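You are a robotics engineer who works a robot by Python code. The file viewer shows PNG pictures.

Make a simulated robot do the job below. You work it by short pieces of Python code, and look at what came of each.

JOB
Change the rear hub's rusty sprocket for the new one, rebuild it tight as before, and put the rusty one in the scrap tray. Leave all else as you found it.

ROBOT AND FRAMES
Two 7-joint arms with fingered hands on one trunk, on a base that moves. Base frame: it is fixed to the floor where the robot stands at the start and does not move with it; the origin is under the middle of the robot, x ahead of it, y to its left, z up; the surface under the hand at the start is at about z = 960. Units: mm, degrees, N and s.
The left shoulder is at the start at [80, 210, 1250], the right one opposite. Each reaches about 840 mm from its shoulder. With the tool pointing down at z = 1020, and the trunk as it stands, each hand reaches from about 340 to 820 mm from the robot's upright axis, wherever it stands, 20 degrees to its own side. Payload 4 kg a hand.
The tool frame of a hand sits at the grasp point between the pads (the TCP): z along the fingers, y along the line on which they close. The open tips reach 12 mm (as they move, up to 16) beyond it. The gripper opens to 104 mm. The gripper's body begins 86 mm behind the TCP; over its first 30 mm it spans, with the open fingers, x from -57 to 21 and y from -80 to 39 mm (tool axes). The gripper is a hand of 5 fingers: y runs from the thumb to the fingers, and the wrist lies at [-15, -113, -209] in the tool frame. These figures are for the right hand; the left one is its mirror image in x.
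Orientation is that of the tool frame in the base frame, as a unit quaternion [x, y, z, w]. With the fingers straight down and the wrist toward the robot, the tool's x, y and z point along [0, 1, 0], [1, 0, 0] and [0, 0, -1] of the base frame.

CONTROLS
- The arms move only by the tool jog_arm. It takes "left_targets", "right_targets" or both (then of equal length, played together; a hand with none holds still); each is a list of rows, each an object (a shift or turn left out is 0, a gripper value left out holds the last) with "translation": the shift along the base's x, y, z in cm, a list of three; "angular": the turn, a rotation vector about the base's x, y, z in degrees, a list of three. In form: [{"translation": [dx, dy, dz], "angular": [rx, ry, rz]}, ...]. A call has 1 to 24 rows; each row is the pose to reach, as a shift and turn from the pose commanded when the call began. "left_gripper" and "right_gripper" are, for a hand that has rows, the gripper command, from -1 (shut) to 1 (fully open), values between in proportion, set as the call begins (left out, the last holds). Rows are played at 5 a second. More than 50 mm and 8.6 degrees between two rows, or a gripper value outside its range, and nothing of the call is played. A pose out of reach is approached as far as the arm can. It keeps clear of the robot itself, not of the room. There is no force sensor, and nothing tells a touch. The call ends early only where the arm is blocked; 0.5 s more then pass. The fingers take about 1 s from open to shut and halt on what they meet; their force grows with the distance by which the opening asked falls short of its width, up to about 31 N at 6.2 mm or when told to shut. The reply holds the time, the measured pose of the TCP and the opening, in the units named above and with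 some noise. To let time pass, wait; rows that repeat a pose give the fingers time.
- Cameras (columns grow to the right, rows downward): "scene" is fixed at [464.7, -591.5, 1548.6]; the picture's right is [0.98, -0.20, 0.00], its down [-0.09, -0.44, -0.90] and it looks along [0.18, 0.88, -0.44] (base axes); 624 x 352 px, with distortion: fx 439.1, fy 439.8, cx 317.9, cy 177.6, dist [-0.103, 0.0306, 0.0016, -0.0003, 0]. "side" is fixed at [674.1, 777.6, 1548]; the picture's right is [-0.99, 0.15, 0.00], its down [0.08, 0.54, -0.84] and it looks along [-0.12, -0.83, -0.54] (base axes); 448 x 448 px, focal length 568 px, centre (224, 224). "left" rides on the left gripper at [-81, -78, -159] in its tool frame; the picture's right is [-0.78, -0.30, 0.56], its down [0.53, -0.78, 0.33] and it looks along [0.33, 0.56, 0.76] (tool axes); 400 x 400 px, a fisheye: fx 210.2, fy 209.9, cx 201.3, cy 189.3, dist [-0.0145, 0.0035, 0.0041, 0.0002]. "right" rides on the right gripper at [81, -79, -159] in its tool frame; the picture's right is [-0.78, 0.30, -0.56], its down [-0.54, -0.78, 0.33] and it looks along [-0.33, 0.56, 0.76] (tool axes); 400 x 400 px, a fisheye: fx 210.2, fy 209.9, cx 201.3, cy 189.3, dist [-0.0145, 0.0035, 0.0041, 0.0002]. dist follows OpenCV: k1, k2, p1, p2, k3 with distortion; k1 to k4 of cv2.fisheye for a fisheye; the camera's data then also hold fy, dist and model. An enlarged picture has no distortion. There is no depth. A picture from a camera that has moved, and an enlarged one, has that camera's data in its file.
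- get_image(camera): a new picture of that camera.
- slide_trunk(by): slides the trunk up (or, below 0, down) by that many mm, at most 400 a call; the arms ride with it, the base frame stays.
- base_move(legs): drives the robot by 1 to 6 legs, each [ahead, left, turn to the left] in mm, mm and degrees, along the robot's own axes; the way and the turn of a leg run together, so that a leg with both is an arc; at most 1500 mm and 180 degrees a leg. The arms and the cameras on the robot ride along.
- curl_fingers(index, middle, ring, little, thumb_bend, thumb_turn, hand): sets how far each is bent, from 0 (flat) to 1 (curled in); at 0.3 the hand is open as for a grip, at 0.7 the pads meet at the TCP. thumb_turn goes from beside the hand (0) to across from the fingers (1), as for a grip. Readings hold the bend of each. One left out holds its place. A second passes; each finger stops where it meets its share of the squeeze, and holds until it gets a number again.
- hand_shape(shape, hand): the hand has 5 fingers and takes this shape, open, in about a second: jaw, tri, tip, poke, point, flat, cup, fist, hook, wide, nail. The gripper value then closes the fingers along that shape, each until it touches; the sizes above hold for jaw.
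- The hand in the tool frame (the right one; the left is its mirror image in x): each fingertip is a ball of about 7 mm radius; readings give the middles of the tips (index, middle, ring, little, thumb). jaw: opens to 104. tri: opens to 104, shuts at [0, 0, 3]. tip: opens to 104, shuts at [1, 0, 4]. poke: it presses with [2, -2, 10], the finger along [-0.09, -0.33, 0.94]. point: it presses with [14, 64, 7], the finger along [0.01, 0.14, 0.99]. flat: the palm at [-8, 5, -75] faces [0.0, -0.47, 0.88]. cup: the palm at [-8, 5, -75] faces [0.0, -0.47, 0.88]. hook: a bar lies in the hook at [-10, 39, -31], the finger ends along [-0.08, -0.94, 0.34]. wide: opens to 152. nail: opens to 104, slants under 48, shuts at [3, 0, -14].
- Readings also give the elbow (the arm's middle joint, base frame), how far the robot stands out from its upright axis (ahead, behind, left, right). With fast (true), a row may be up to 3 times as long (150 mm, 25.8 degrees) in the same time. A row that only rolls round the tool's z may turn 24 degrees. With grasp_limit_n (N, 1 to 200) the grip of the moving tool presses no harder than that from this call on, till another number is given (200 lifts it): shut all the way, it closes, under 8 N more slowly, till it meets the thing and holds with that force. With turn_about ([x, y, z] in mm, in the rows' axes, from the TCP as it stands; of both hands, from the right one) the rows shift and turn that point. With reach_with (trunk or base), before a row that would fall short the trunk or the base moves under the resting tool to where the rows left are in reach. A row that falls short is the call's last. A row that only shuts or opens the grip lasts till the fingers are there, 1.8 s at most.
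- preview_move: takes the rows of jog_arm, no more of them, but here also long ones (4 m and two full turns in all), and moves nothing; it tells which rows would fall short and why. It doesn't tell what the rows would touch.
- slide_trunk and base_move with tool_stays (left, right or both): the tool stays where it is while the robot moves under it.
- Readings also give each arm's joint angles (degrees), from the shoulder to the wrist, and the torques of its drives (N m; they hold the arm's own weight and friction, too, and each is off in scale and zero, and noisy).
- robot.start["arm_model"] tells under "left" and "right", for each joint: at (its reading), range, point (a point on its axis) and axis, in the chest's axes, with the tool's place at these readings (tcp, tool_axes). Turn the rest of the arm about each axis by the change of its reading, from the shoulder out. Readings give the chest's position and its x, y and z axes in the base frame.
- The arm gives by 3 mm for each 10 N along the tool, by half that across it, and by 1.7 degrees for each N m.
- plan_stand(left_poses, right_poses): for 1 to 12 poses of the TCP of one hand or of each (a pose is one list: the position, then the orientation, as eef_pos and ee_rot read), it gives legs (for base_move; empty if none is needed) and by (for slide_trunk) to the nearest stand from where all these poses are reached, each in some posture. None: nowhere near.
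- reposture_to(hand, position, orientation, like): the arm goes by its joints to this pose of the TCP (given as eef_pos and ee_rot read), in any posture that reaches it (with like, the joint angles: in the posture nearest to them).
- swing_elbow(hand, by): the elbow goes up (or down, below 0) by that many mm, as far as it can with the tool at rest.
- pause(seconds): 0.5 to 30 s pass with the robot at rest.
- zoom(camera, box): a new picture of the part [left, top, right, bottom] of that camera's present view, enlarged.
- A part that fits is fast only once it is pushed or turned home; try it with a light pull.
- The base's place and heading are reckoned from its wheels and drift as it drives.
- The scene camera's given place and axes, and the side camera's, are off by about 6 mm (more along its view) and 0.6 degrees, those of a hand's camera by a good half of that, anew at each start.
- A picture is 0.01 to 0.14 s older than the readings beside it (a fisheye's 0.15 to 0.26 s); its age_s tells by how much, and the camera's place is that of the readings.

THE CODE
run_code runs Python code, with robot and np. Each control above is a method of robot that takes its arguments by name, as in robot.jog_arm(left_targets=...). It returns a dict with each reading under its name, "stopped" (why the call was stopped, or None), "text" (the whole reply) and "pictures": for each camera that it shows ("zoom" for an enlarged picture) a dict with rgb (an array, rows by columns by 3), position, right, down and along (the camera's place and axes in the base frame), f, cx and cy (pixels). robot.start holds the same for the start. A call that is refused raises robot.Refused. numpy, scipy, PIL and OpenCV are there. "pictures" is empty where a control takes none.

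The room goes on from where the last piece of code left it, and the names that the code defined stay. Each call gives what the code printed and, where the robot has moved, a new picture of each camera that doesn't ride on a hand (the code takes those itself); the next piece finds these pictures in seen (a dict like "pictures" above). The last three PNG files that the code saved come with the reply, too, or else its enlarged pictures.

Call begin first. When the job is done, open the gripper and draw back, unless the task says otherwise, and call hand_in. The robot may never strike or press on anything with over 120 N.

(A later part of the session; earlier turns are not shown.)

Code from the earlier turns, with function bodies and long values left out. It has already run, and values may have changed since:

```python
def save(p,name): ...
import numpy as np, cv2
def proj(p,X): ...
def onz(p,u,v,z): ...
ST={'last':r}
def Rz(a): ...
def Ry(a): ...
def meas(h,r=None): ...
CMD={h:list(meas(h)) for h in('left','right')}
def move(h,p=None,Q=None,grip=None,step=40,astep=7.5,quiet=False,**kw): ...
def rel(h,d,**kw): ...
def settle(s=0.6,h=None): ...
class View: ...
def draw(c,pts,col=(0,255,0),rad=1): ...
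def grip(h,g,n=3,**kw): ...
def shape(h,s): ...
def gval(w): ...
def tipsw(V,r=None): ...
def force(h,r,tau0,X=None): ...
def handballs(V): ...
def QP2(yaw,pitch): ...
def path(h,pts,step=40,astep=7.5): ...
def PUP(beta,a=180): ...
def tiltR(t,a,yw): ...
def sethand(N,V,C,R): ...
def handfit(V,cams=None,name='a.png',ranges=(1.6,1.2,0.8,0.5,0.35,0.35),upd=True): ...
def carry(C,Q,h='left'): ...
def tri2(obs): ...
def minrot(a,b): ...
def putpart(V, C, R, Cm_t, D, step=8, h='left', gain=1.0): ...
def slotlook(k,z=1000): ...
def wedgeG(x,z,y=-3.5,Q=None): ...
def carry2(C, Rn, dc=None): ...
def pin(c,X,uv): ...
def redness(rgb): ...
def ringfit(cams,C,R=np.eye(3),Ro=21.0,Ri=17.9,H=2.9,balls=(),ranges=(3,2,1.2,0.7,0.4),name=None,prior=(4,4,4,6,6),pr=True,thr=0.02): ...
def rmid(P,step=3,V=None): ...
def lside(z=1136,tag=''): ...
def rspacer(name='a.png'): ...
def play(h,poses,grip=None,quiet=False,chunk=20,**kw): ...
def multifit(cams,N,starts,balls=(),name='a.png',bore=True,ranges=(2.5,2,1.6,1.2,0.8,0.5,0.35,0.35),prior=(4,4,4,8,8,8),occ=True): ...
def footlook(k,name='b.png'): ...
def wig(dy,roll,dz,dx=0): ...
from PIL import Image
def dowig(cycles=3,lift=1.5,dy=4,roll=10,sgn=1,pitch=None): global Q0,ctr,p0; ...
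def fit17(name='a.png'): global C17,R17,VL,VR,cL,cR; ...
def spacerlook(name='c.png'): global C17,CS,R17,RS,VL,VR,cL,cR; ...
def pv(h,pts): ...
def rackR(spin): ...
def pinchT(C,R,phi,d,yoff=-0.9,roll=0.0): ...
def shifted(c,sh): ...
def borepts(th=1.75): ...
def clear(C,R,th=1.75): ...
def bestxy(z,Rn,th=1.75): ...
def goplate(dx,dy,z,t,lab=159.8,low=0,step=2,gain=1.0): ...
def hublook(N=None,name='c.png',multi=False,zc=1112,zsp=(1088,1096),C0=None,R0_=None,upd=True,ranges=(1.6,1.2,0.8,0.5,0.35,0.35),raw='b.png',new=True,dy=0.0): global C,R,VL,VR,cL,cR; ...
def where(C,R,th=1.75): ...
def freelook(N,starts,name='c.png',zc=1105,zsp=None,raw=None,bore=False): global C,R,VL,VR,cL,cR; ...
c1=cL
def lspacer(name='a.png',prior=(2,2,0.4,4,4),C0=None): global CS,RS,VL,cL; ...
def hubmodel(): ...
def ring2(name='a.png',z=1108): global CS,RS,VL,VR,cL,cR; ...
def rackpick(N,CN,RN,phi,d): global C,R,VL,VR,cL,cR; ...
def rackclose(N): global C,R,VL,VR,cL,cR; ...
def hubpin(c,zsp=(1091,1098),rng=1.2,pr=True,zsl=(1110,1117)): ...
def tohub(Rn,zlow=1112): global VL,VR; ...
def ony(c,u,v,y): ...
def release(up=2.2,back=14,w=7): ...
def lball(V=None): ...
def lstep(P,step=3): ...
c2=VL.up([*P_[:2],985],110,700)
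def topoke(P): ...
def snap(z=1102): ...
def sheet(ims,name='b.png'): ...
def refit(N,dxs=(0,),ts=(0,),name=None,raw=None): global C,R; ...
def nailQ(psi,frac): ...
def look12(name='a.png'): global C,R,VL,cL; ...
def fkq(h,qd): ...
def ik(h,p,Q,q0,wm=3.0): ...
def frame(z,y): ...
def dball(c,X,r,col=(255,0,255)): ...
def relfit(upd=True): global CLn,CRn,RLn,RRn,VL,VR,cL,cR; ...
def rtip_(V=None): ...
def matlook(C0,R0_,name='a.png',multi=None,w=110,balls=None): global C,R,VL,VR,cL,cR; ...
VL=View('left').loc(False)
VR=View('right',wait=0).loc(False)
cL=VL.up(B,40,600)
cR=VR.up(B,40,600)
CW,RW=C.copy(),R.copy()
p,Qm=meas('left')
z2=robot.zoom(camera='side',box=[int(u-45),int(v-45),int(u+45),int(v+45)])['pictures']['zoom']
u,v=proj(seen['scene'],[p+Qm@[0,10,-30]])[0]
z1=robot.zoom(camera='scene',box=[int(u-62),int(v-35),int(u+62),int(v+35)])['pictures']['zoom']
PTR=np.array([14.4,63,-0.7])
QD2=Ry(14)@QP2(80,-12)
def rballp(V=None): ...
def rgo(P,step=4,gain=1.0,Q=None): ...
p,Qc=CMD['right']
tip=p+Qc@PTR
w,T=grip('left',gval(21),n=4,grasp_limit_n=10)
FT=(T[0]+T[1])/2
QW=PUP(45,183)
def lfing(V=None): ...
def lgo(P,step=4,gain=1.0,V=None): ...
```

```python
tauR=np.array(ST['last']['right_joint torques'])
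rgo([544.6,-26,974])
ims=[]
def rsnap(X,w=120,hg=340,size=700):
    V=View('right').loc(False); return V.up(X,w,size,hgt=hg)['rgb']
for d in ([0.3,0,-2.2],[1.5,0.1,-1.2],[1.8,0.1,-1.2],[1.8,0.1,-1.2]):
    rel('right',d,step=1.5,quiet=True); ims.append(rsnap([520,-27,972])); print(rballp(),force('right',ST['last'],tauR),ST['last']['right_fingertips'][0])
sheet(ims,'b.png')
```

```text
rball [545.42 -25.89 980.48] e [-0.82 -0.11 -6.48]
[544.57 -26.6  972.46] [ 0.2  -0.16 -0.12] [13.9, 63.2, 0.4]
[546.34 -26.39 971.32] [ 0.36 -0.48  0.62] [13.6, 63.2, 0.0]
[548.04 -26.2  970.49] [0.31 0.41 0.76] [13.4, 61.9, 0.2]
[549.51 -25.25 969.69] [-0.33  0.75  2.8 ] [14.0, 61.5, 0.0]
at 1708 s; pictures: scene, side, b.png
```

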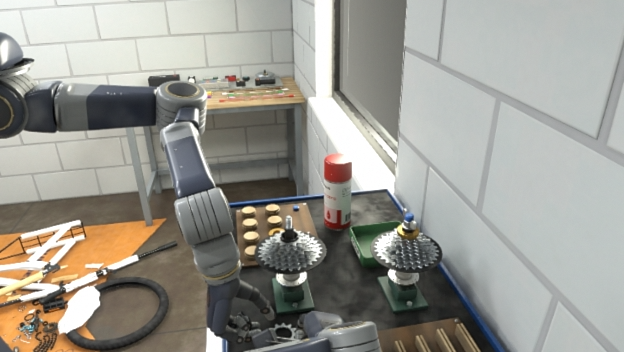

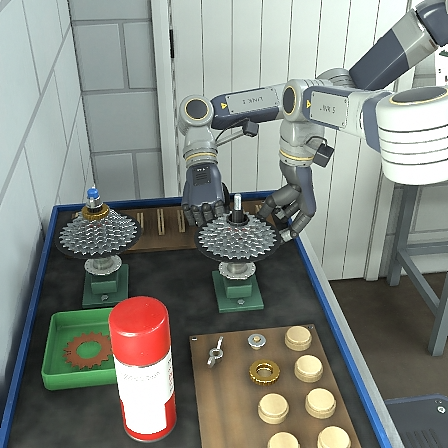

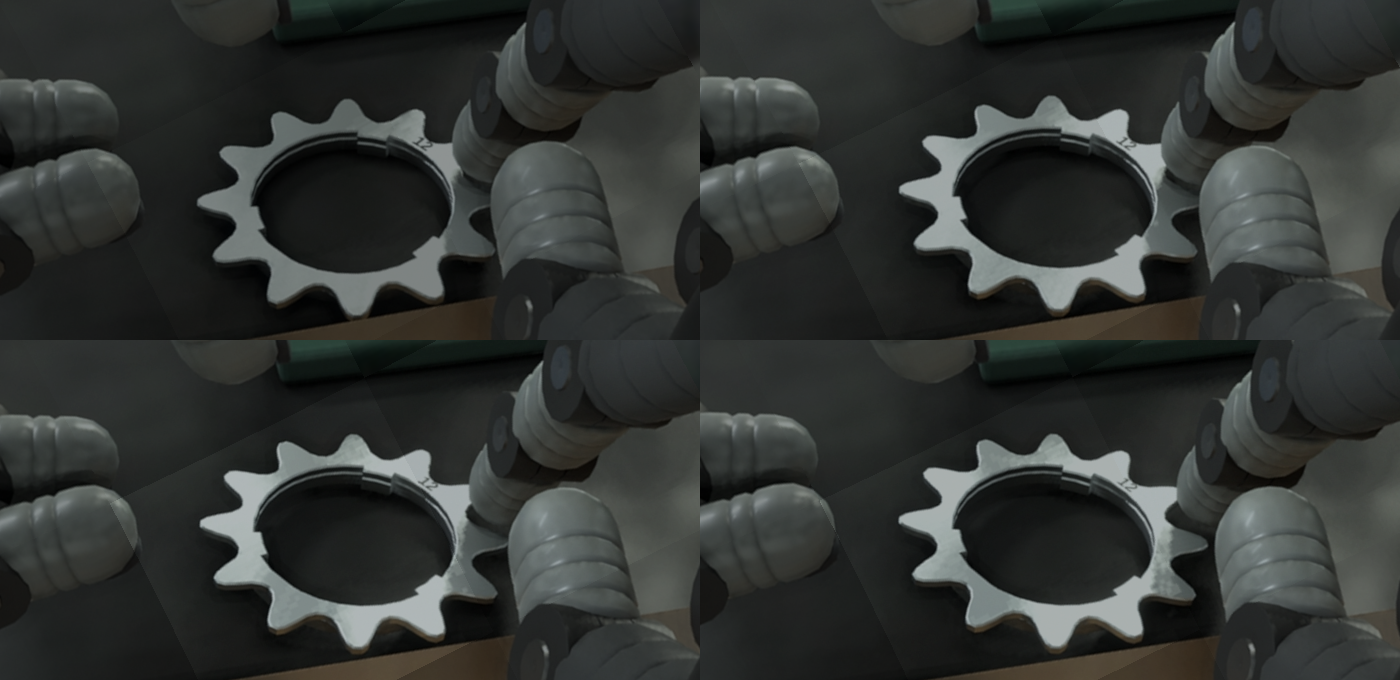

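```python
C,R=matlook(np.array([522,-27,970.]),tiltR(12,3,33),multi=[(np.array([522,-27,966+t*0.33]),tiltR(t,3,33)) for t in (6,10,14,18,22)],w=110)
X=C+np.array([[20.5*np.cos(a),20.5*np.sin(a),-4.65] for a in np.radians(np.arange(0,360,5))])@R.T; print('collar low',X[X[:,2].argmin()],'high',X[X[:,2].argmax()])
```

```text
scores [402, 183, 182, 178, 109]
fit2 N 12 C [519.23 -27.59 966.09] off [ -33.07 -100.49] tilt 1.7 low az 47 yaw 32.6 [(230, 195), (262, 204)]
 obs 2 2 label az 32.6 right ball [549.45 -26.72 968.71]
collar low [532.95 -12.56 960.84] high [505.32 -42.82 962.05]
at 1709 s; pictures: scene, side, a.png
```

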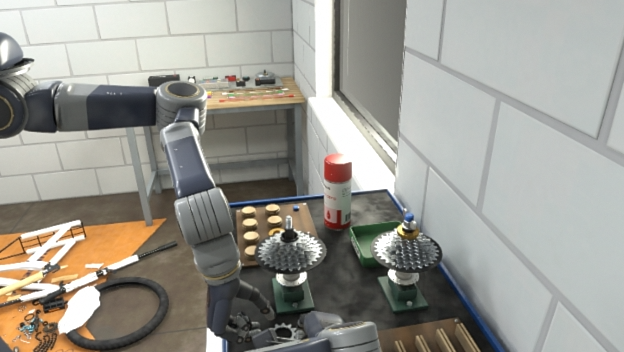

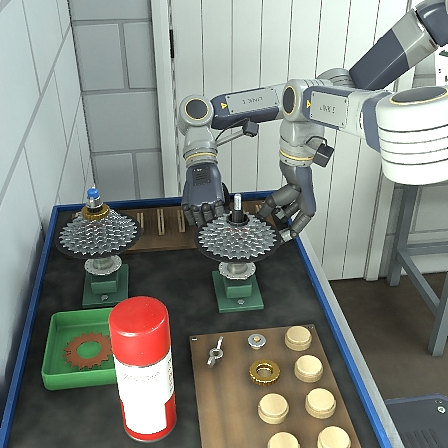

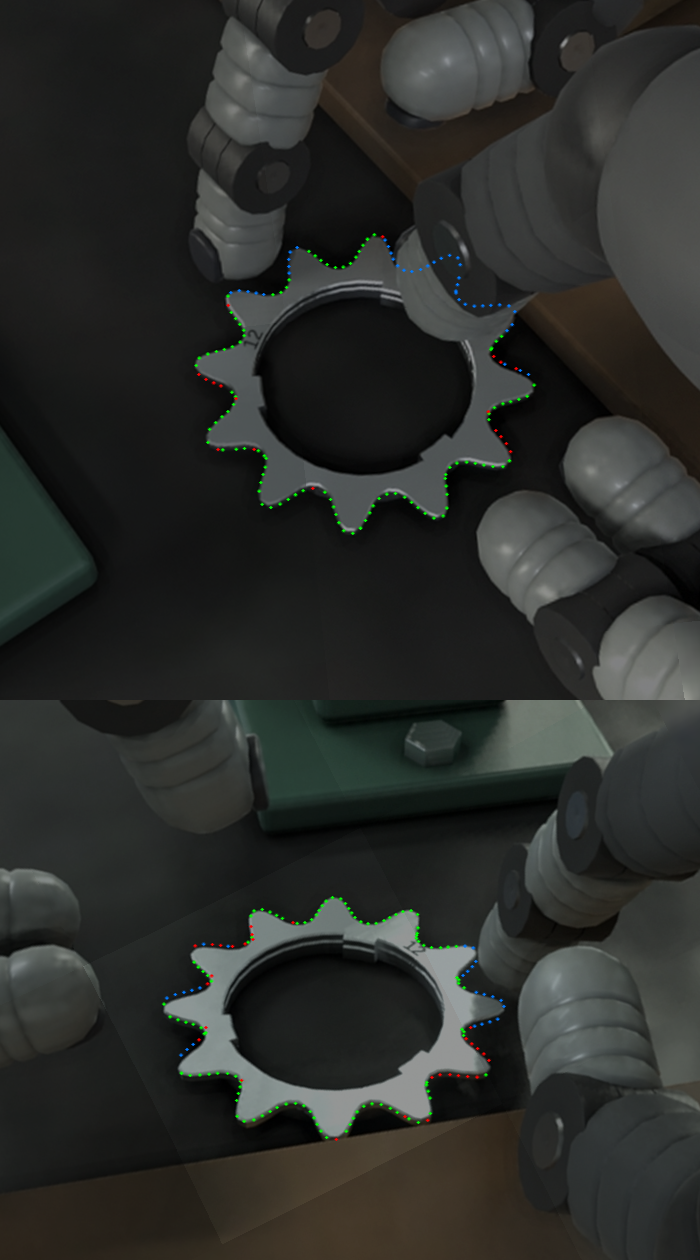

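```python
rel('right',[1,0,6],step=3,quiet=True); rgo([543.6,-26.3,975.5]); rgo([543.6,-26.3,973.2]); ims=[]
for d in ([0.2,0,-1.5],[0.6,0,-1.0],[0.6,0,-1.0],[0.6,0,-1.0]):
    rel('right',d,step=1.5,quiet=True); ims.append(rsnap([520,-27,972])); print(rballp(),force('right',ST['last'],tauR),ST['last']['right_fingertips'][0])
sheet(ims,'b.png')
```

```text
rball [550.35 -25.52 974.24] e [-6.75 -0.78  1.26]
 rball [544.19 -26.42 975.35] e [-0.59  0.12 -2.15]
[544.02 -25.91 971.92] [ 0.35 -0.46  0.35] [14.0, 61.5, 0.0]
[544.51 -26.41 970.9 ] [0.07 0.48 0.27] [13.8, 63.5, 0.1]
[544.79 -26.68 970.19] [0.63 0.78 0.36] [13.8, 63.5, 0.1]
[545.09 -26.91 969.99] [0.16 0.89 0.95] [13.4, 61.7, 0.4]
at 1719 s; pictures: scene, side, b.png
```

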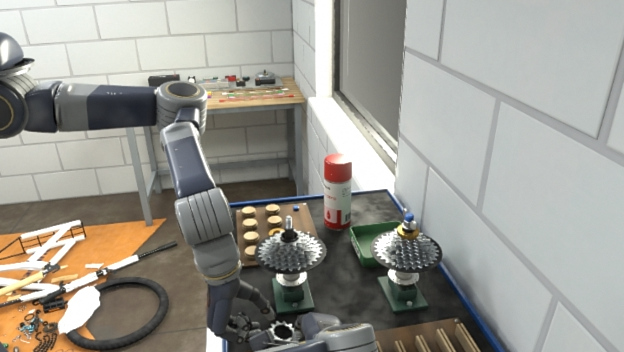

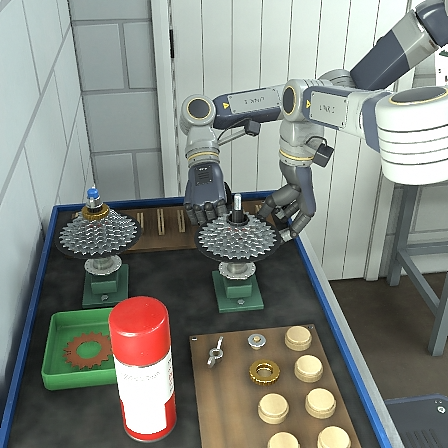

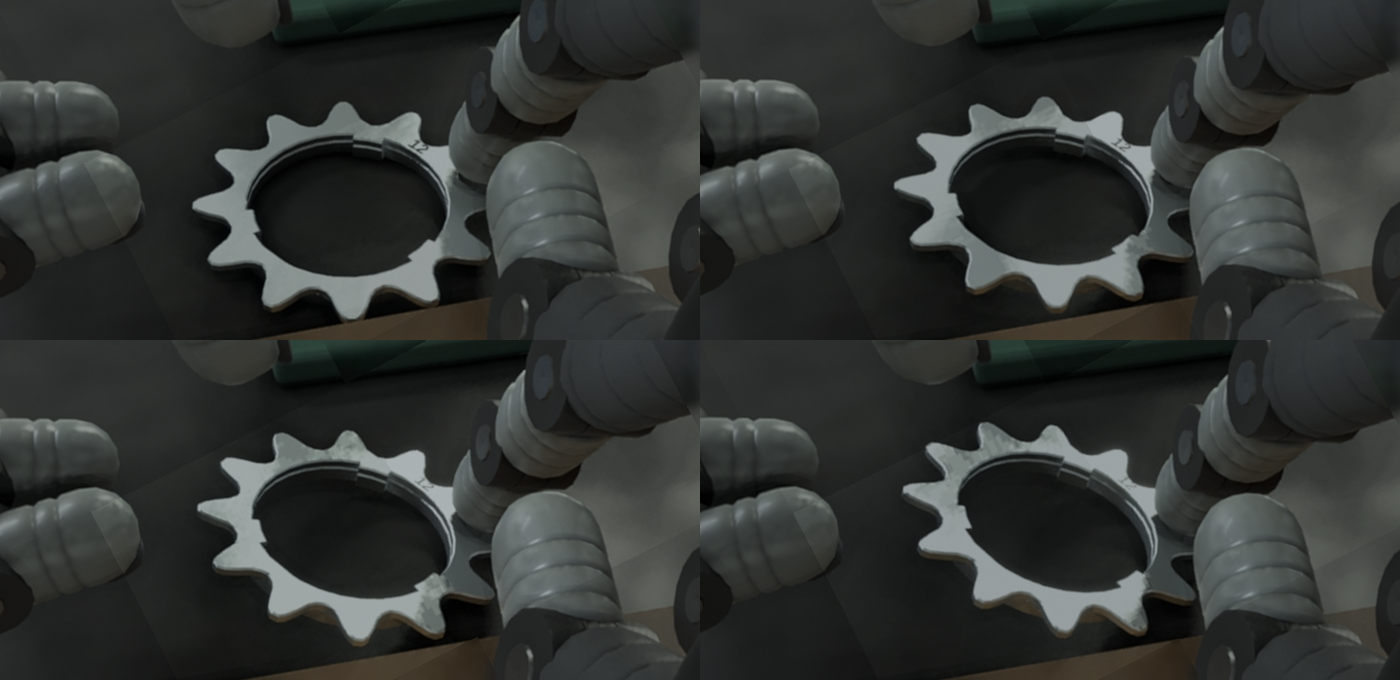

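```python
rel('right',[0.6,0,-0.7],quiet=True)
B=lfing(View('left',wait=0).loc(False)); print(B); rel('left',np.array([488,-29.3,974.3])-B,step=6,quiet=True)
def matlook(C0,R0_,name='a.png',multi=None,w=110,balls=None,wait=None):
    global VL,VR,cL,cR,C,R
    VL=(View('left') if wait is None else View('left',wait=wait)).loc(False); VR=View('right',wait=0).loc(False)
    cL=VL.up(C0,w,700); cR=VR.up(C0,w,700,hgt=560); TR=tipsw(VR)
    BR=[(TR[0],9),(TR[4],12),(TR[0]+VR.R@[0,0,-15],11),(TR[0]+VR.R@[0,0,-30],12),(TR[4]+VR.R@[0,-12,-8],14)]+(handballs(VL) if balls is None else balls)
    C,R=multifit([cL,cR],12,multi or [(C0,R0_)],balls=BR,bore=False,name=name)
    X=C+np.array([[20.5*np.cos(a),20.5*np.sin(a),-4.65] for a in np.radians(np.arange(0,360,5))])@R.T
    T=(tipsw(VL)[[0,1,4]]-C)@R
    print(' obs',len(VL.obs),len(VR.obs),'label az %.1f'%np.degrees(np.arctan2(R[1,0],R[0,0])),'right ball',VR.p+VR.R@PTR,'collar low',X[X[:,2].argmin()],'high',X[X[:,2].argmax()])
    print(' left tips world',tipsw(VL)[[0,1,4]].round(1).tolist(),'ring frame r',np.hypot(T[:,0],T[:,1]),'ang',np.degrees(np.arctan2(T[:,1],T[:,0])),'z',T[:,2])
    return C,R
def leverC(t,E=539.8,y=-27.4): t=np.radians(t); return np.array([E-20.5*np.cos(t)+4.65*np.sin(t),y,960.8+20.5*np.sin(t)+4.65*np.cos(t)])
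C,R=matlook(leverC(24),tiltR(24,3,33),multi=[(leverC(t),tiltR(t,3,33)) for t in (15,19,23,27,31)])
```

```text
[476.87 -30.18 986.6 ]
scores [280, 224, 217, 131, 121]
fit2 N 12 C [522.   -27.11 971.93] off [ -30.3  -100.01] tilt 22.0 low az -3 yaw 33.1 [(152, 93), (200, 191)]
 obs 0 2 label az 35.6 right ball [545.47 -26.62 969.58] collar low [539.28 -27.47 959.96] high [501.26 -26.56 975.28]
 left tips world [[486.5, -18.3, 972.6], [487.2, -34.8, 972.5], [512.2, -25.8, 999.0]] ring frame r [34.26 33.46 19.3 ] ang [131.76 160.09 141.05] z [-12.84 -12.27  21.41]
at 1721 s; pictures: scene, side, a.png
```

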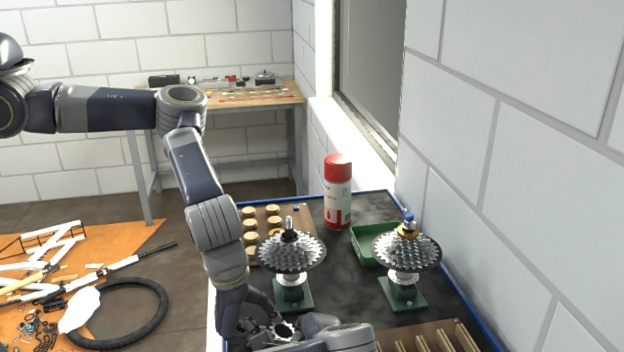

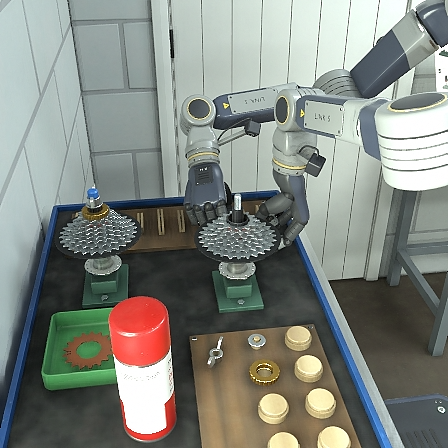

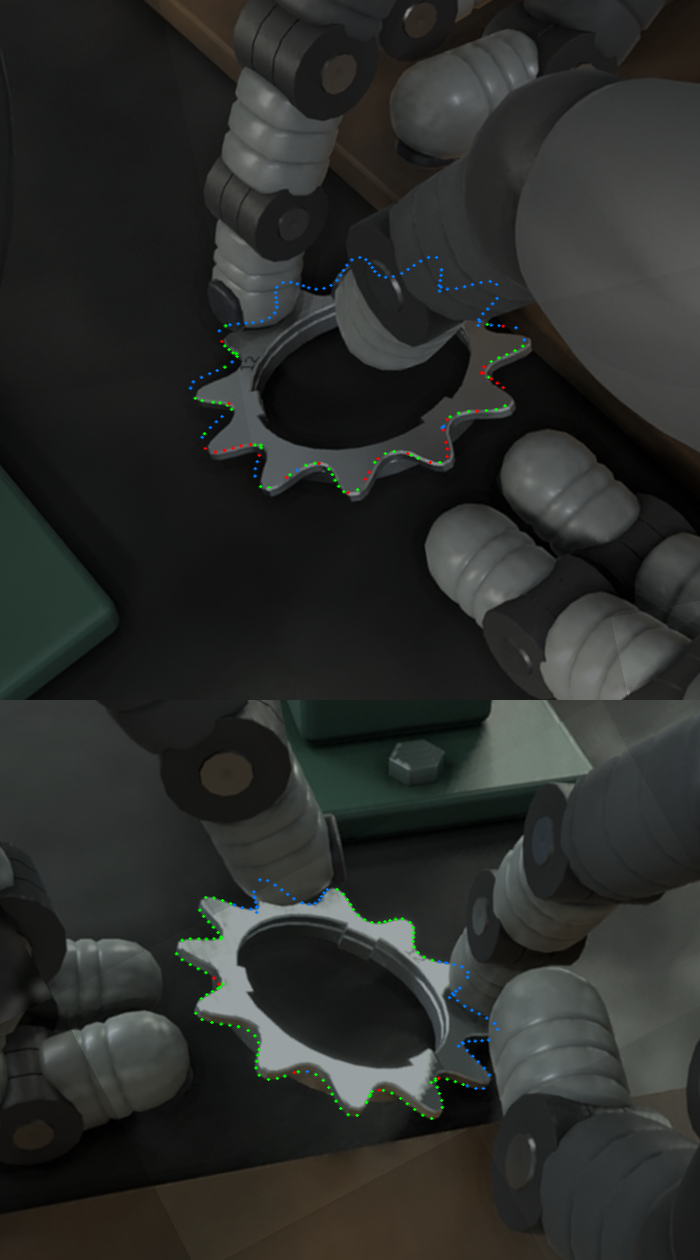

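```python
ims=[]
for k in range(2):
    rel('right',[0.75,0,-0.6],quiet=True); ims.append(View('right',wait=0).loc(False).up([520,-27,972],120,700,hgt=340)['rgb']); print(force('right',ST['last'],tauR))
sheet(ims,'b.png')
VR=View('right').loc(False); cR=VR.up(leverC(28),110,700,hgt=560); TR=tipsw(VR); VL=View('left',wait=0); cL=VL.up(leverC(28),110,700)
BR=[(TR[0],9),(TR[4],12),(TR[0]+VR.R@[0,0,-15],11),(TR[0]+VR.R@[0,0,-30],12),(TR[4]+VR.R@[0,-12,-8],14)]+handballs(VL)
C,R=multifit([cR],12,[(leverC(t,539.5,-27.4)-[0,0,0.7],tiltR(t,-3,33)) for t in (20,24,28,32)],balls=BR,bore=False,name='a.png',prior=(2,2,1,8,8,8))
X=C+np.array([[20.5*np.cos(a),20.5*np.sin(a),-4.65] for a in np.radians(np.arange(0,360,5))])@R.T; print(X[X[:,2].argmin()],X[X[:,2].argmax()],VR.p+VR.R@PTR)
```

```text
[-2.07  0.    4.43]
[-2.69  0.49  4.76]
scores [181, 78, 75, 55]
fit2 N 12 C [520.49 -26.39 969.69] off [-31.81 -99.29] tilt 14.0 low az 5 yaw 33.2 [(220, 167)]
[539.22 -25.35 960.22] [499.51 -27.63 970.13] [546.98 -26.43 969.98]
at 1723 s; pictures: scene, side, b.png, a.png
```

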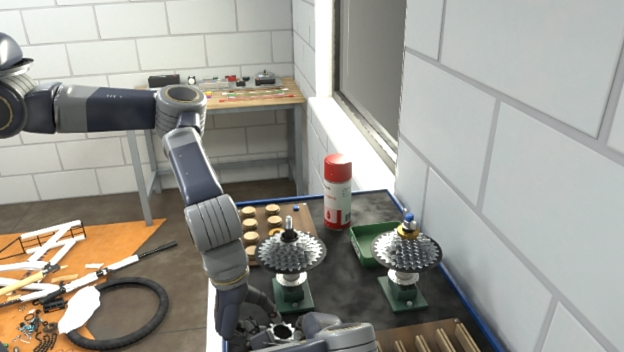

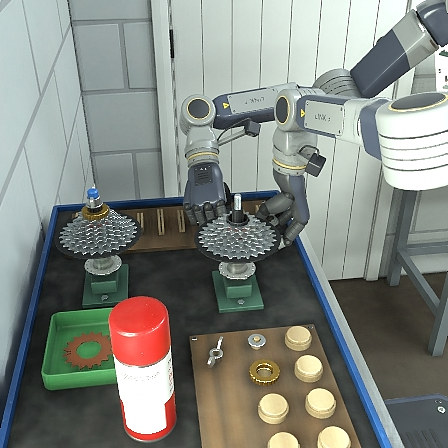

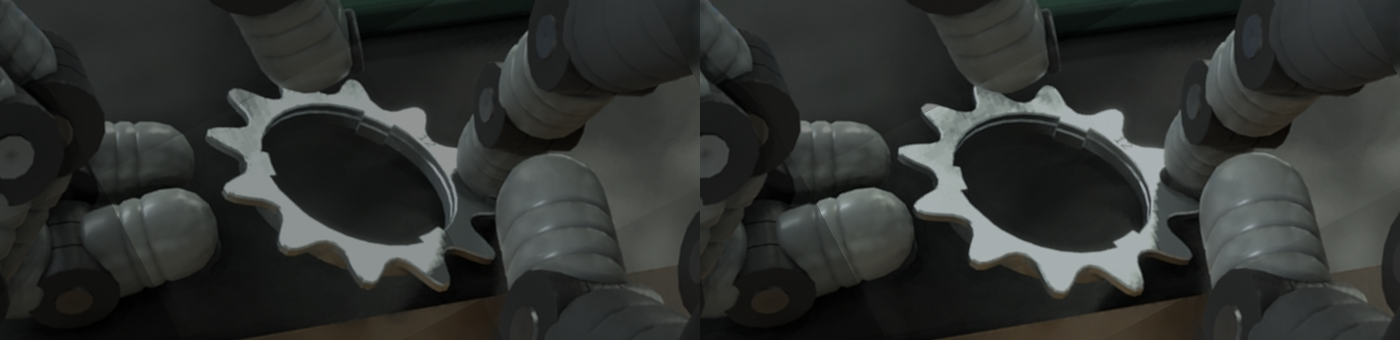

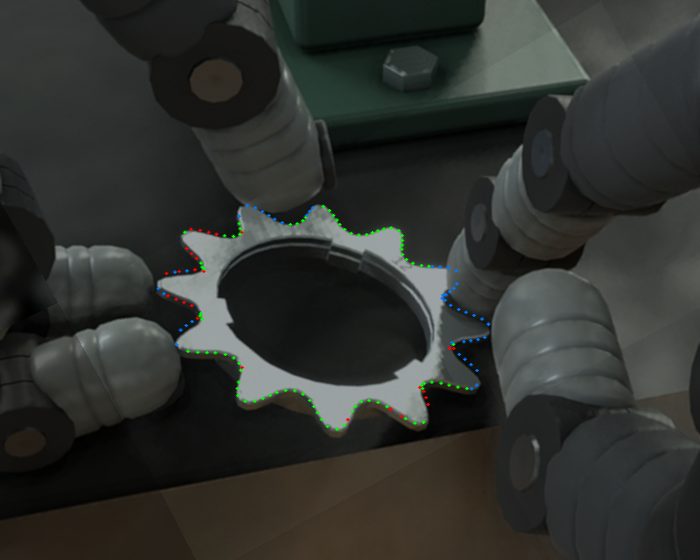

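```python
z2=robot.zoom(camera='side',box=[165,185,245,265])['pictures']['zoom']; save(z2,'a.png')
V=View('left',wait=0); c=V.up([575,-75,985],170,800); save(c,'b.png')
V=View('right',wait=0).loc(False); c=V.up([570,-80,975],170,800); save(c,'c.png')
print(tipsw(V))
rel('left',[-6,0,2],quiet=True); rel('right',[0,0,6],step=2,quiet=True)
```

```text
[[ 546.88  -26.1   969.58]
 [ 566.66 -109.84 1007.45]
 [ 581.37 -115.76 1009.29]
 [ 593.65 -118.58 1011.22]
 [ 542.03  -61.89  990.82]]
at 1725 s; pictures: scene, side, a.png, b.png, c.png
```

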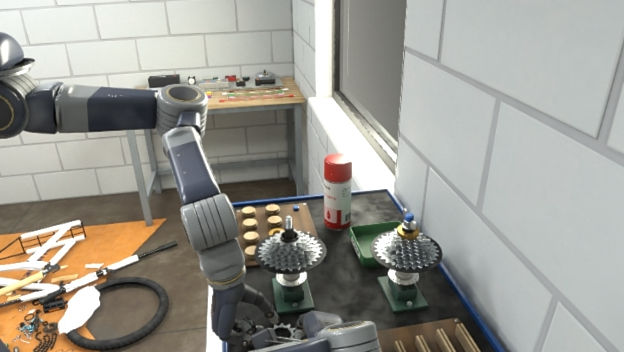

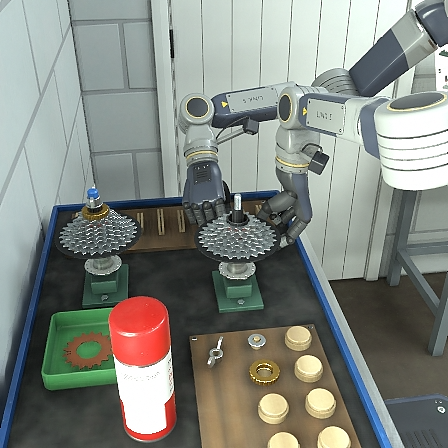

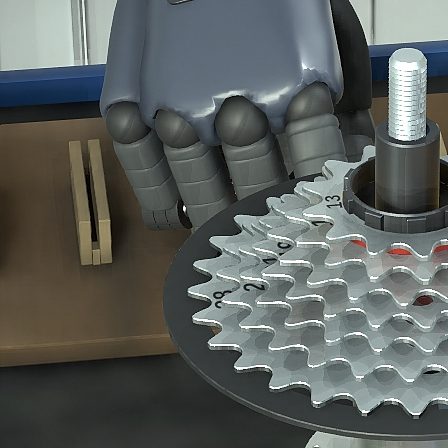

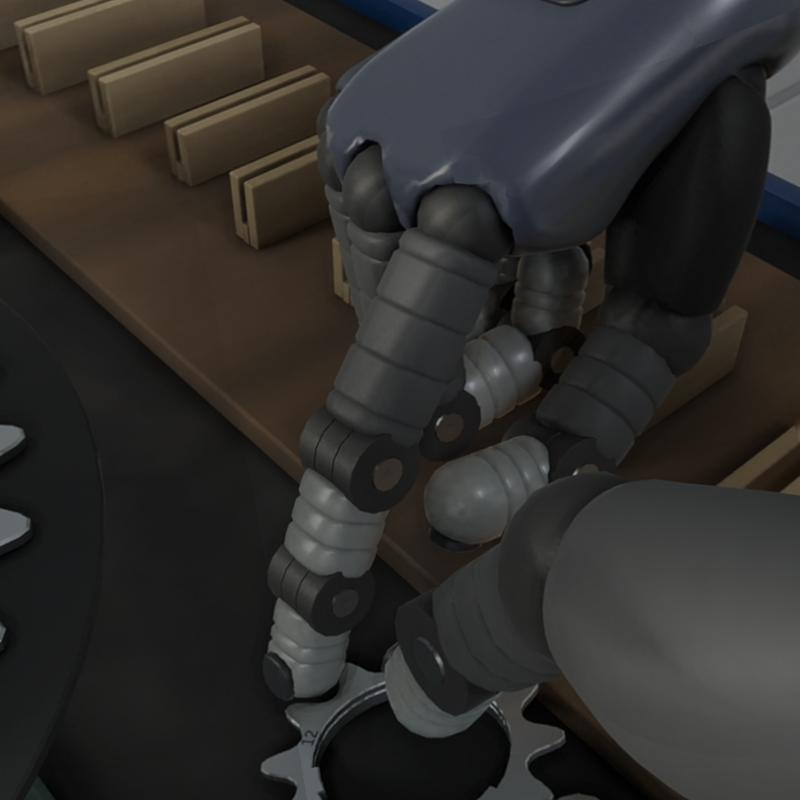

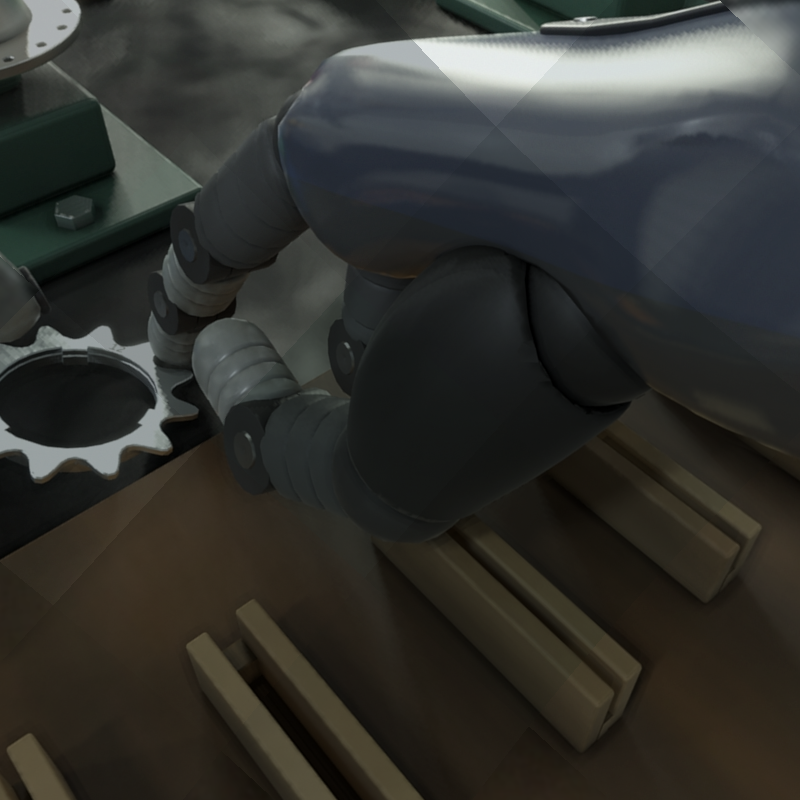

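```python
rel('right',[15,-5,50],step=12,quiet=True)
shape('right','poke'); settle(0.5); T=np.array(ST['last']['right_fingertips']); print(T.tolist())
QD3=Ry(8)@QP2(85,-36); PTR=T[0].copy()
tip=np.array([560,-28,1020.]); t=pv('right',[(tip-QD3@PTR,QD3),(np.array([545,-26,968.])-QD3@PTR,QD3)]); print(t)
assert 'every row' in t
play('right',path('right',[(tip-QD3@PTR,QD3)],step=15,astep=5)); rgo([552,-26,990],step=8); rgo([548,-26,978])
VL=View('left').loc(False); VR=View('right',wait=0).loc(False); B=VR.p+VR.R@PTR; print(B,tipsw(VR),len(VL.obs),len(VR.obs))
cL=VL.up(B,40,600); cR=VR.up(B,40,600)
for c in (cL,cR): dball(c,B,7)
Image.fromarray(np.hstack([cL['rgb'],cR['rgb']])).save('a.png')
c=VL.up([575,-75,985],170,700); save(c,'b.png'); c=VR.up([555,-70,975],190,700); save(c,'c.png')
```

```text
[[1.8, 2.8, 2.7], [-9.2, -4.7, -44.9], [-25.4, -7.8, -54.5], [-36.7, -8.5, -61.6], [5.6, -3.3, -41.4]]
every row is in reach
right t 1730.6 pos [ 560.2  -31.7 1023.2] err [-1.32  0.29  2.87] roterr [-0.24  0.07 -0.1 ] w 0.0 J [16.5, 44.8, -29.3, 47.0, -87.6, 82.5, 98.6] stop None
 rball [ 559.18  -27.6  1022.16] e [ -7.18   1.6  -32.16]
 rball [551.04 -25.46 988.89] e [ -3.04  -0.54 -10.89]
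[547.68 -25.83 979.27] [[ 547.56  -26.96  977.73]
 [ 560.29  -60.97 1014.39]
 [ 576.38  -70.14 1015.84]
 [ 587.85  -75.86 1019.62]
 [ 545.7   -56.07 1012.1 ]] 2 1
at 1734 s; pictures: scene, side, a.png, b.png, c.png
```

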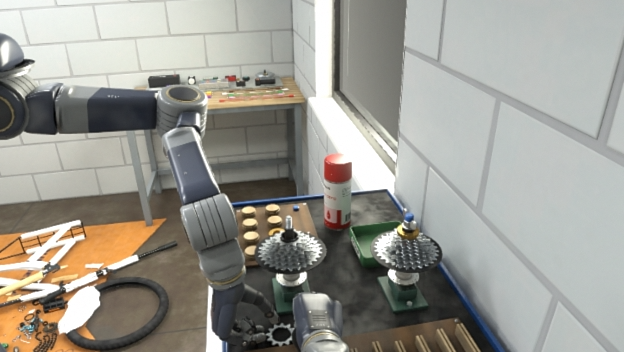

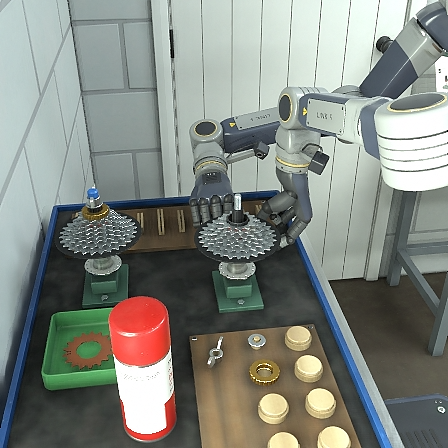

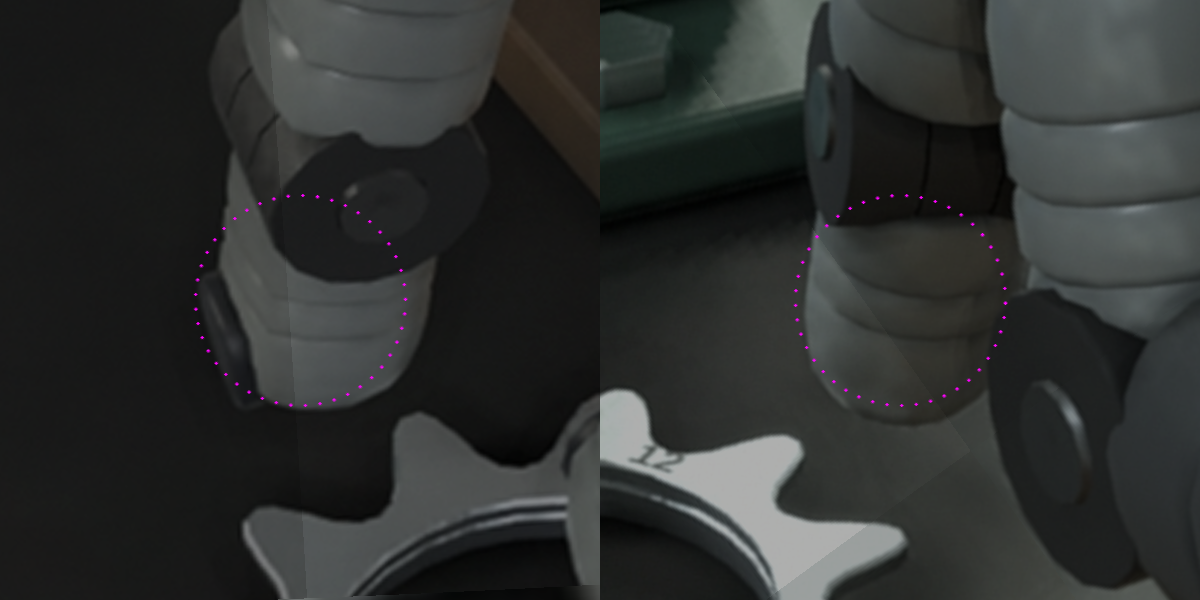

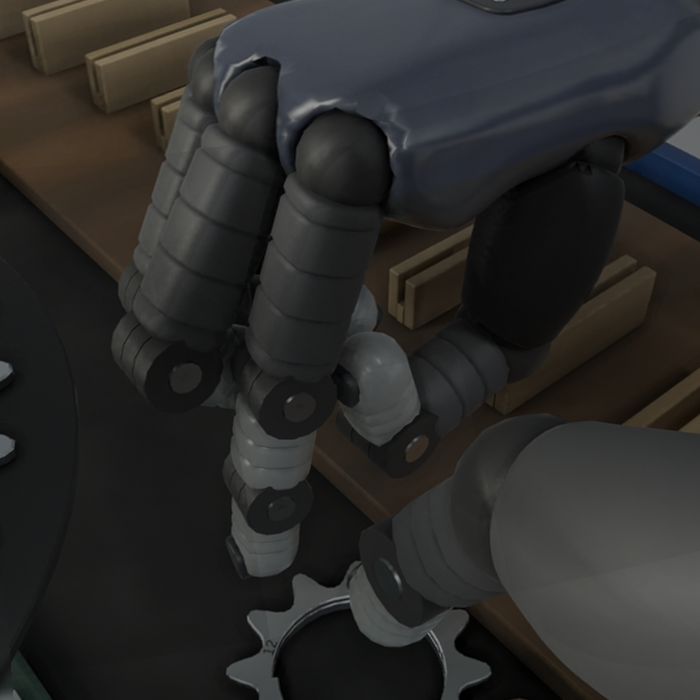

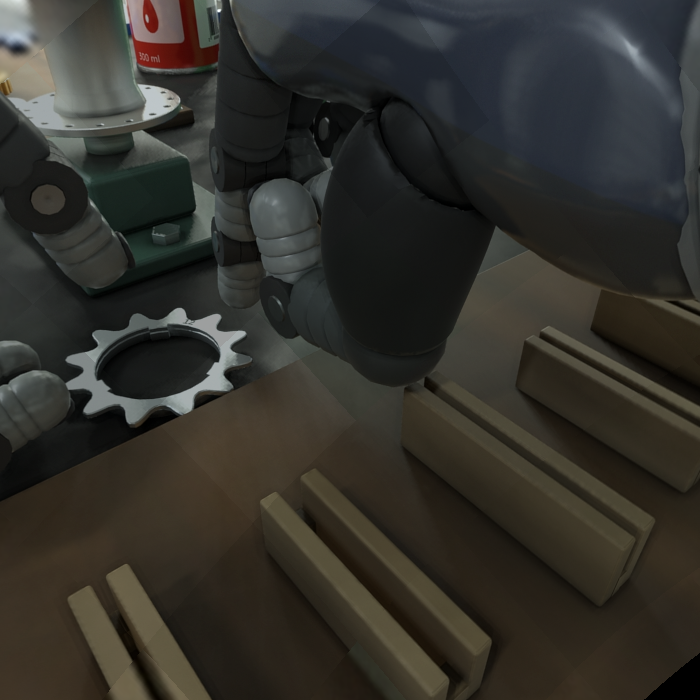

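```python
cb=VL.up([575,-75,985],170,700); cc=VR.up([555,-70,975],190,700)
K,e=tri2([(cb,(512,335)),(cc,(395,340))]); print('thumb MCP',K,e,'in tool',VR.R.T@(K-VR.p))
K2,e=tri2([(cb,(410,448)),(cc,(280,307))]); print('thumb IP disc',K2,e)
Bq,e=tri2([(cL,(322,312)),(cR,(905,322)) if False else (cR,(305,322))]); print('ball',Bq,e,Bq-B)
print('wall corner',onz(cc,405,392,985),onz(cb,490,385,985))
```

```text
thumb MCP [544.42 -97.21 998.21] 1.7283147883781567 in tool [  1.2  -44.65 -53.98]
thumb IP disc [539.21 -60.82 990.55] 1.3398188183813318
ball [547.12 -27.08 978.15] 4.273277842367293 [-0.56 -1.25 -1.12]
wall corner [ 545.9  -100.12  985.  ] [544.42 -91.95 985.  ]
at 1734 s; pictures: none, as the robot has not moved
```

```python
PTR=VR.R.T@(Bq+[0.3,0.3,0.3]-VR.p); print(PTR); KT=VR.R.T@(K-VR.p)
QD3=Ry(6)@QP2(107,-32); tip=np.array([546,-26,982.]); print('MCP when pressing',np.array([546,-26,969.])+QD3@(KT-PTR))
t=pv('right',[(tip-QD3@PTR,QD3),(np.array([545,-26,968.])-QD3@PTR,QD3)]); assert 'every row' in t,t
play('right',path('right',[(tip-QD3@PTR,QD3)],step=8,astep=4)); rgo([545,-26,977])
C,R=matlook(np.array([518.5,-27,965.6]),Rz(33),multi=[(np.array([518.5+a,-27,965.6]),Rz(33)) for a in (-2,0,1.5)])
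B=VR.p+VR.R@PTR; c1=VL.up(B,40,500); c2=VR.up(B,40,500)
for c in (c1,c2): dball(c,B,7)
Image.fromarray(np.hstack([c1['rgb'],c2['rgb']])).save('b.png'); save(VR.up([560,-70,975],170,600),'c.png')
```

```text
[1.86 1.53 2.83]
MCP when pressing [569.24 -92.04 990.4 ]
Traceback (most recent call last):
  File "code333", line 3, in <module>
    t=pv('right',[(tip-QD3@PTR,QD3),(np.array([545,-26,968.])-QD3@PTR,QD3)]); assert 'every row' in t,t
                                                                                     ^^^^^^^^^^^^^^^^
AssertionError: right hand would fall short: row 2 (row 2: joint 4 at its end (1 is at the shoulder); short by 12.0 mm and 2.0 degrees; the last pose is in reach with the trunk moved by -50.0 mm; with reach_with the robot looks for a place from which the rows are in reach)
at 1734 s; pictures: scene, side
```

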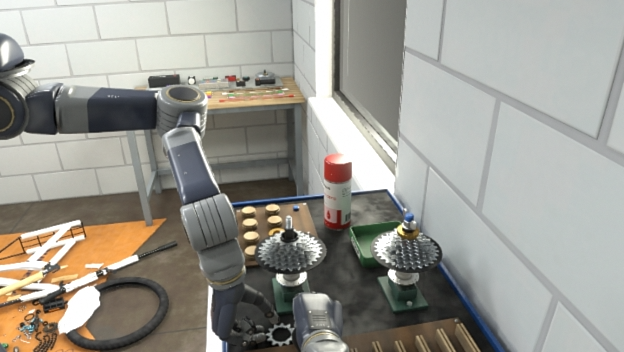

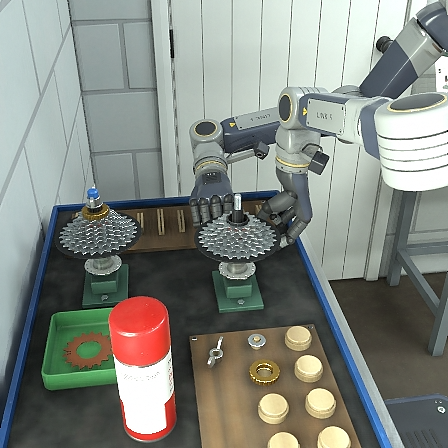

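```python
QD3=Ry(6)@QP2(75,-31); tip=np.array([546,-26,982.]); print('MCP when pressing',np.array([546,-26,969.])+QD3@(KT-PTR))
t=pv('right',[(tip-QD3@PTR,QD3),(np.array([545,-26,968.])-QD3@PTR,QD3)]); assert 'every row' in t,t
play('right',path('right',[(tip-QD3@PTR,QD3)],step=8,astep=4)); rgo([545,-26,977])
C,R=matlook(np.array([518.5,-27,965.6]),Rz(33),multi=[(np.array([518.5+a,-27,965.6]),Rz(33)) for a in (-2,0,1.5)])
B=VR.p+VR.R@PTR; c1=VL.up(B,40,500); c2=VR.up(B,40,500)
for c in (c1,c2): dball(c,B,7)
Image.fromarray(np.hstack([c1['rgb'],c2['rgb']])).save('b.png'); save(VR.up([540,-70,975],170,600),'c.png')
```

```text
MCP when pressing [531.52 -92.66 995.58]
right t 1735.4 pos [544.8 -27.8 984.8] err [-2.44  1.35  1.28] roterr [-0.09  0.29 -0.22] w 0.0 J [20.9, 34.2, -33.1, 61.6, -97.6, 71.7, 106.2] stop None
 rball [544.26 -24.5  983.54] e [ 0.74 -1.5  -6.54]
scores [390, 389, 388]
fit2 N 12 C [517.41 -27.51 966.15] off [ -34.89 -100.41] tilt 1.7 low az 17 yaw 34.2 [(217, 183), (258, 205)]
 obs 2 1 label az 34.2 right ball [545.43 -26.21 976.96] collar low [536.63 -20.81 960.9 ] high [497.93 -34.29 962.11]
 left tips world [[482.7, -20.3, 975.4], [483.4, -36.9, 975.4], [508.4, -27.9, 1001.8]] ring frame r [35.68 35.55 10.08] ang [134.28 161.23 149.7 ] z [ 8.34  8.16 35.41]
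at 1737 s; pictures: scene, side, a.png, b.png, c.png
```

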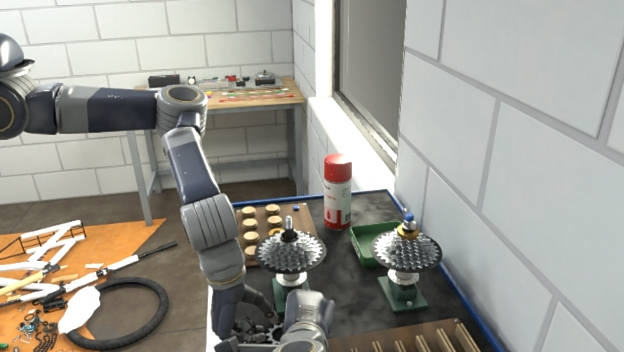

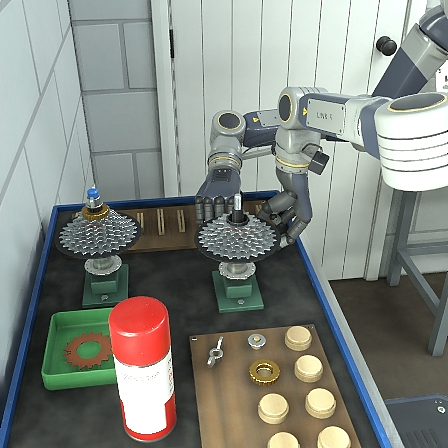

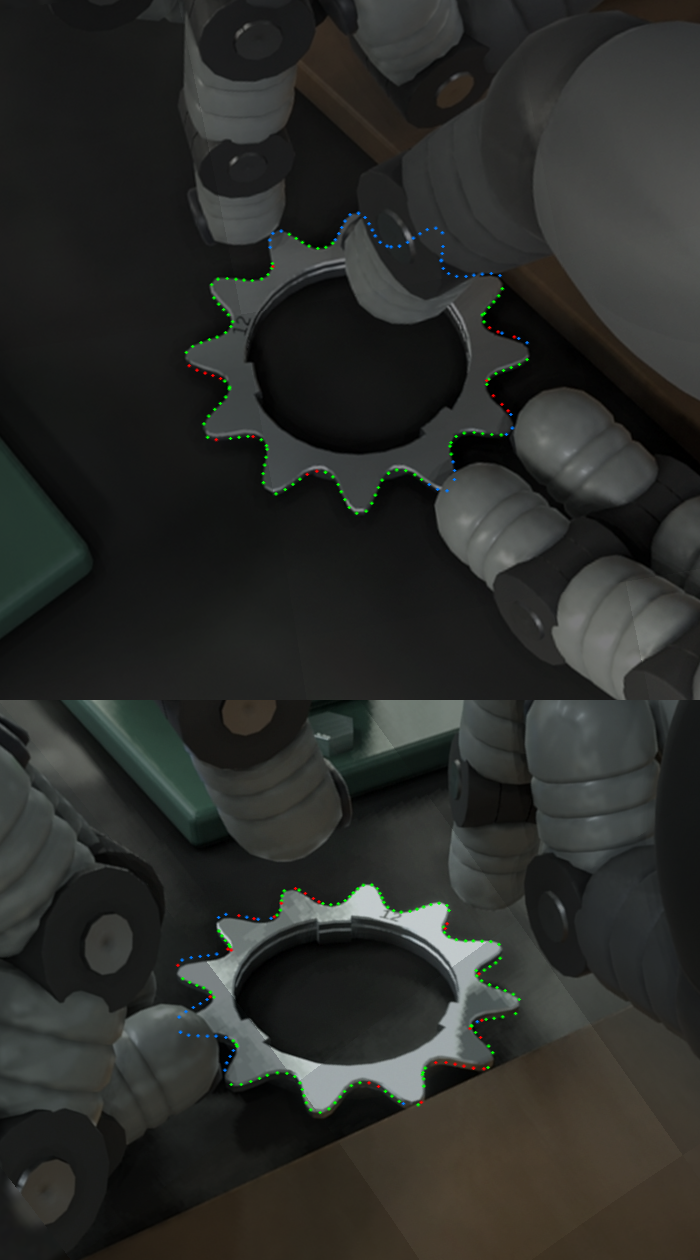

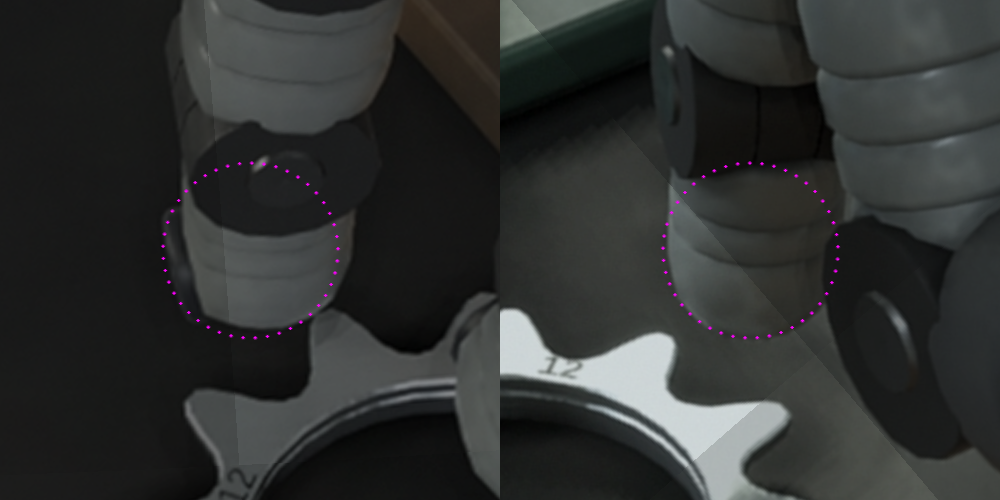

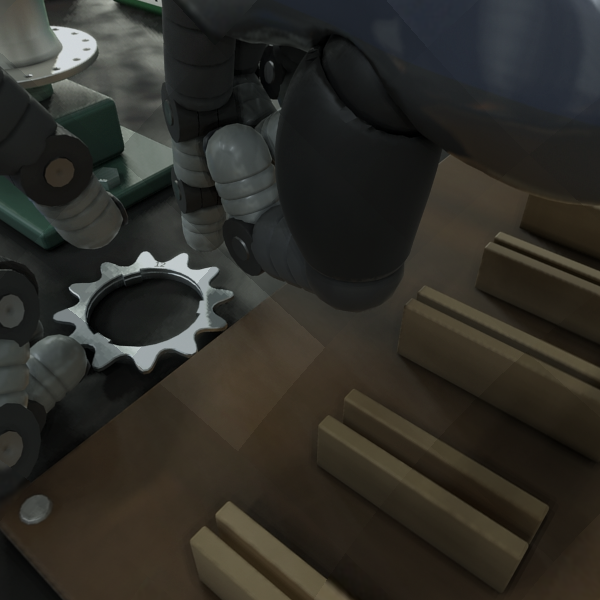

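```python
DL=VL.p-np.array(VL.r['left_eef_pos']); print('left offset',DL)
tauR=np.array(ST['last']['right_joint torques'])
rgo([542.0,-25.4,974.5]); rgo([542.0,-25.4,973.0],gain=0.9)
def rtilt(ts,E=537.9,y=-27.3,name='a.png',wait=0.3):
    global VR,cR,C,R
    VR=View('right',wait=wait).loc(False); cR=VR.up(leverC(20,E,y),100,700,hgt=480); TR=tipsw(VR); pl,Ql=meas('left'); TL=pl+DL+np.array(ST['last']['left_fingertips'])@Ql.T
    BR=[(TR[0],9),(TR[4],12),(TL[0],8.5),(TL[1],9),(TL[4],9.5)]
    C,R=multifit([cR],12,[(leverC(t,E,y)-[0,0,0.5],tiltR(t,3,34)) for t in ts],balls=BR,bore=False,name=name,prior=(2,2,1,8,8,8))
    X=C+np.array([[20.5*np.cos(a),20.5*np.sin(a),-4.65] for a in np.radians(np.arange(0,360,5))])@R.T; print('   low',X[X[:,2].argmin()],'high',X[X[:,2].argmax()],'ball',VR.p+VR.R@PTR,'F',force('right',ST['last'],tauR))
    return np.degrees(np.arccos(R[2,2]))
rel('right',[0.2,0,-1.4],quiet=True)
t=0
for k in range(4):
    rel('right',[0.6,0,-1.0],quiet=True); t=rtilt([t,t+4,t+8,t+12,t+16],wait=0)
    if t>27: break
```

```text
left offset [ 1.35 -0.63  0.45]
 rball [545.46 -26.19 977.05] e [-3.46  0.79 -2.55]
 rball [541.09 -24.86 974.14] e [ 0.91 -0.54 -1.14]
scores [181, 177, 177, 94, 91]
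fit2 N 12 C [517.53 -27.25 965.83] off [ -34.77 -100.15] tilt 1.8 low az 72 yaw 33.2 [(227, 186)]
   low [523.42  -7.78 960.53] high [511.55 -47.01 961.84] ball [542.94 -26.18 971.36] F [0.57 0.92 0.23]
scores [111, 94, 89, 72, 56]
fit2 N 12 C [513.83 -31.84 969.01] off [ -38.47 -104.74] tilt 6.8 low az 56 yaw 32.4 [(168, 113)]
   low [524.47 -15.14 961.95] high [502.58 -49.46 966.83] ball [543.61 -25.26 970.29] F [ 0.15 -0.36  0.02]
scores [81, 63, 61, 60, 55]
fit2 N 12 C [509.33 -38.61 978.62] off [ -42.97 -111.51] tilt 17.7 low az 45 yaw 30.4 [(146, 90)]
   low [521.97 -25.64 967.94] high [494.69 -53.58 980.43] ball [543.98 -24.89 968.7 ] F [-0.41 -0.8   0.39]
scores [90, 69, 68, 62, 60]
fit2 N 12 C [524.58 -22.43 965.24] off [-27.72 -95.33] tilt 25.2 low az 30 yaw 28.0 [(129, 93)]
   low [539.19 -14.61 952.3 ] high [506.53 -32.21 969.76] ball [544.15 -24.63 967.71] F [-0.02 -1.    0.49]
at 1742 s; pictures: scene, side, a.png
```

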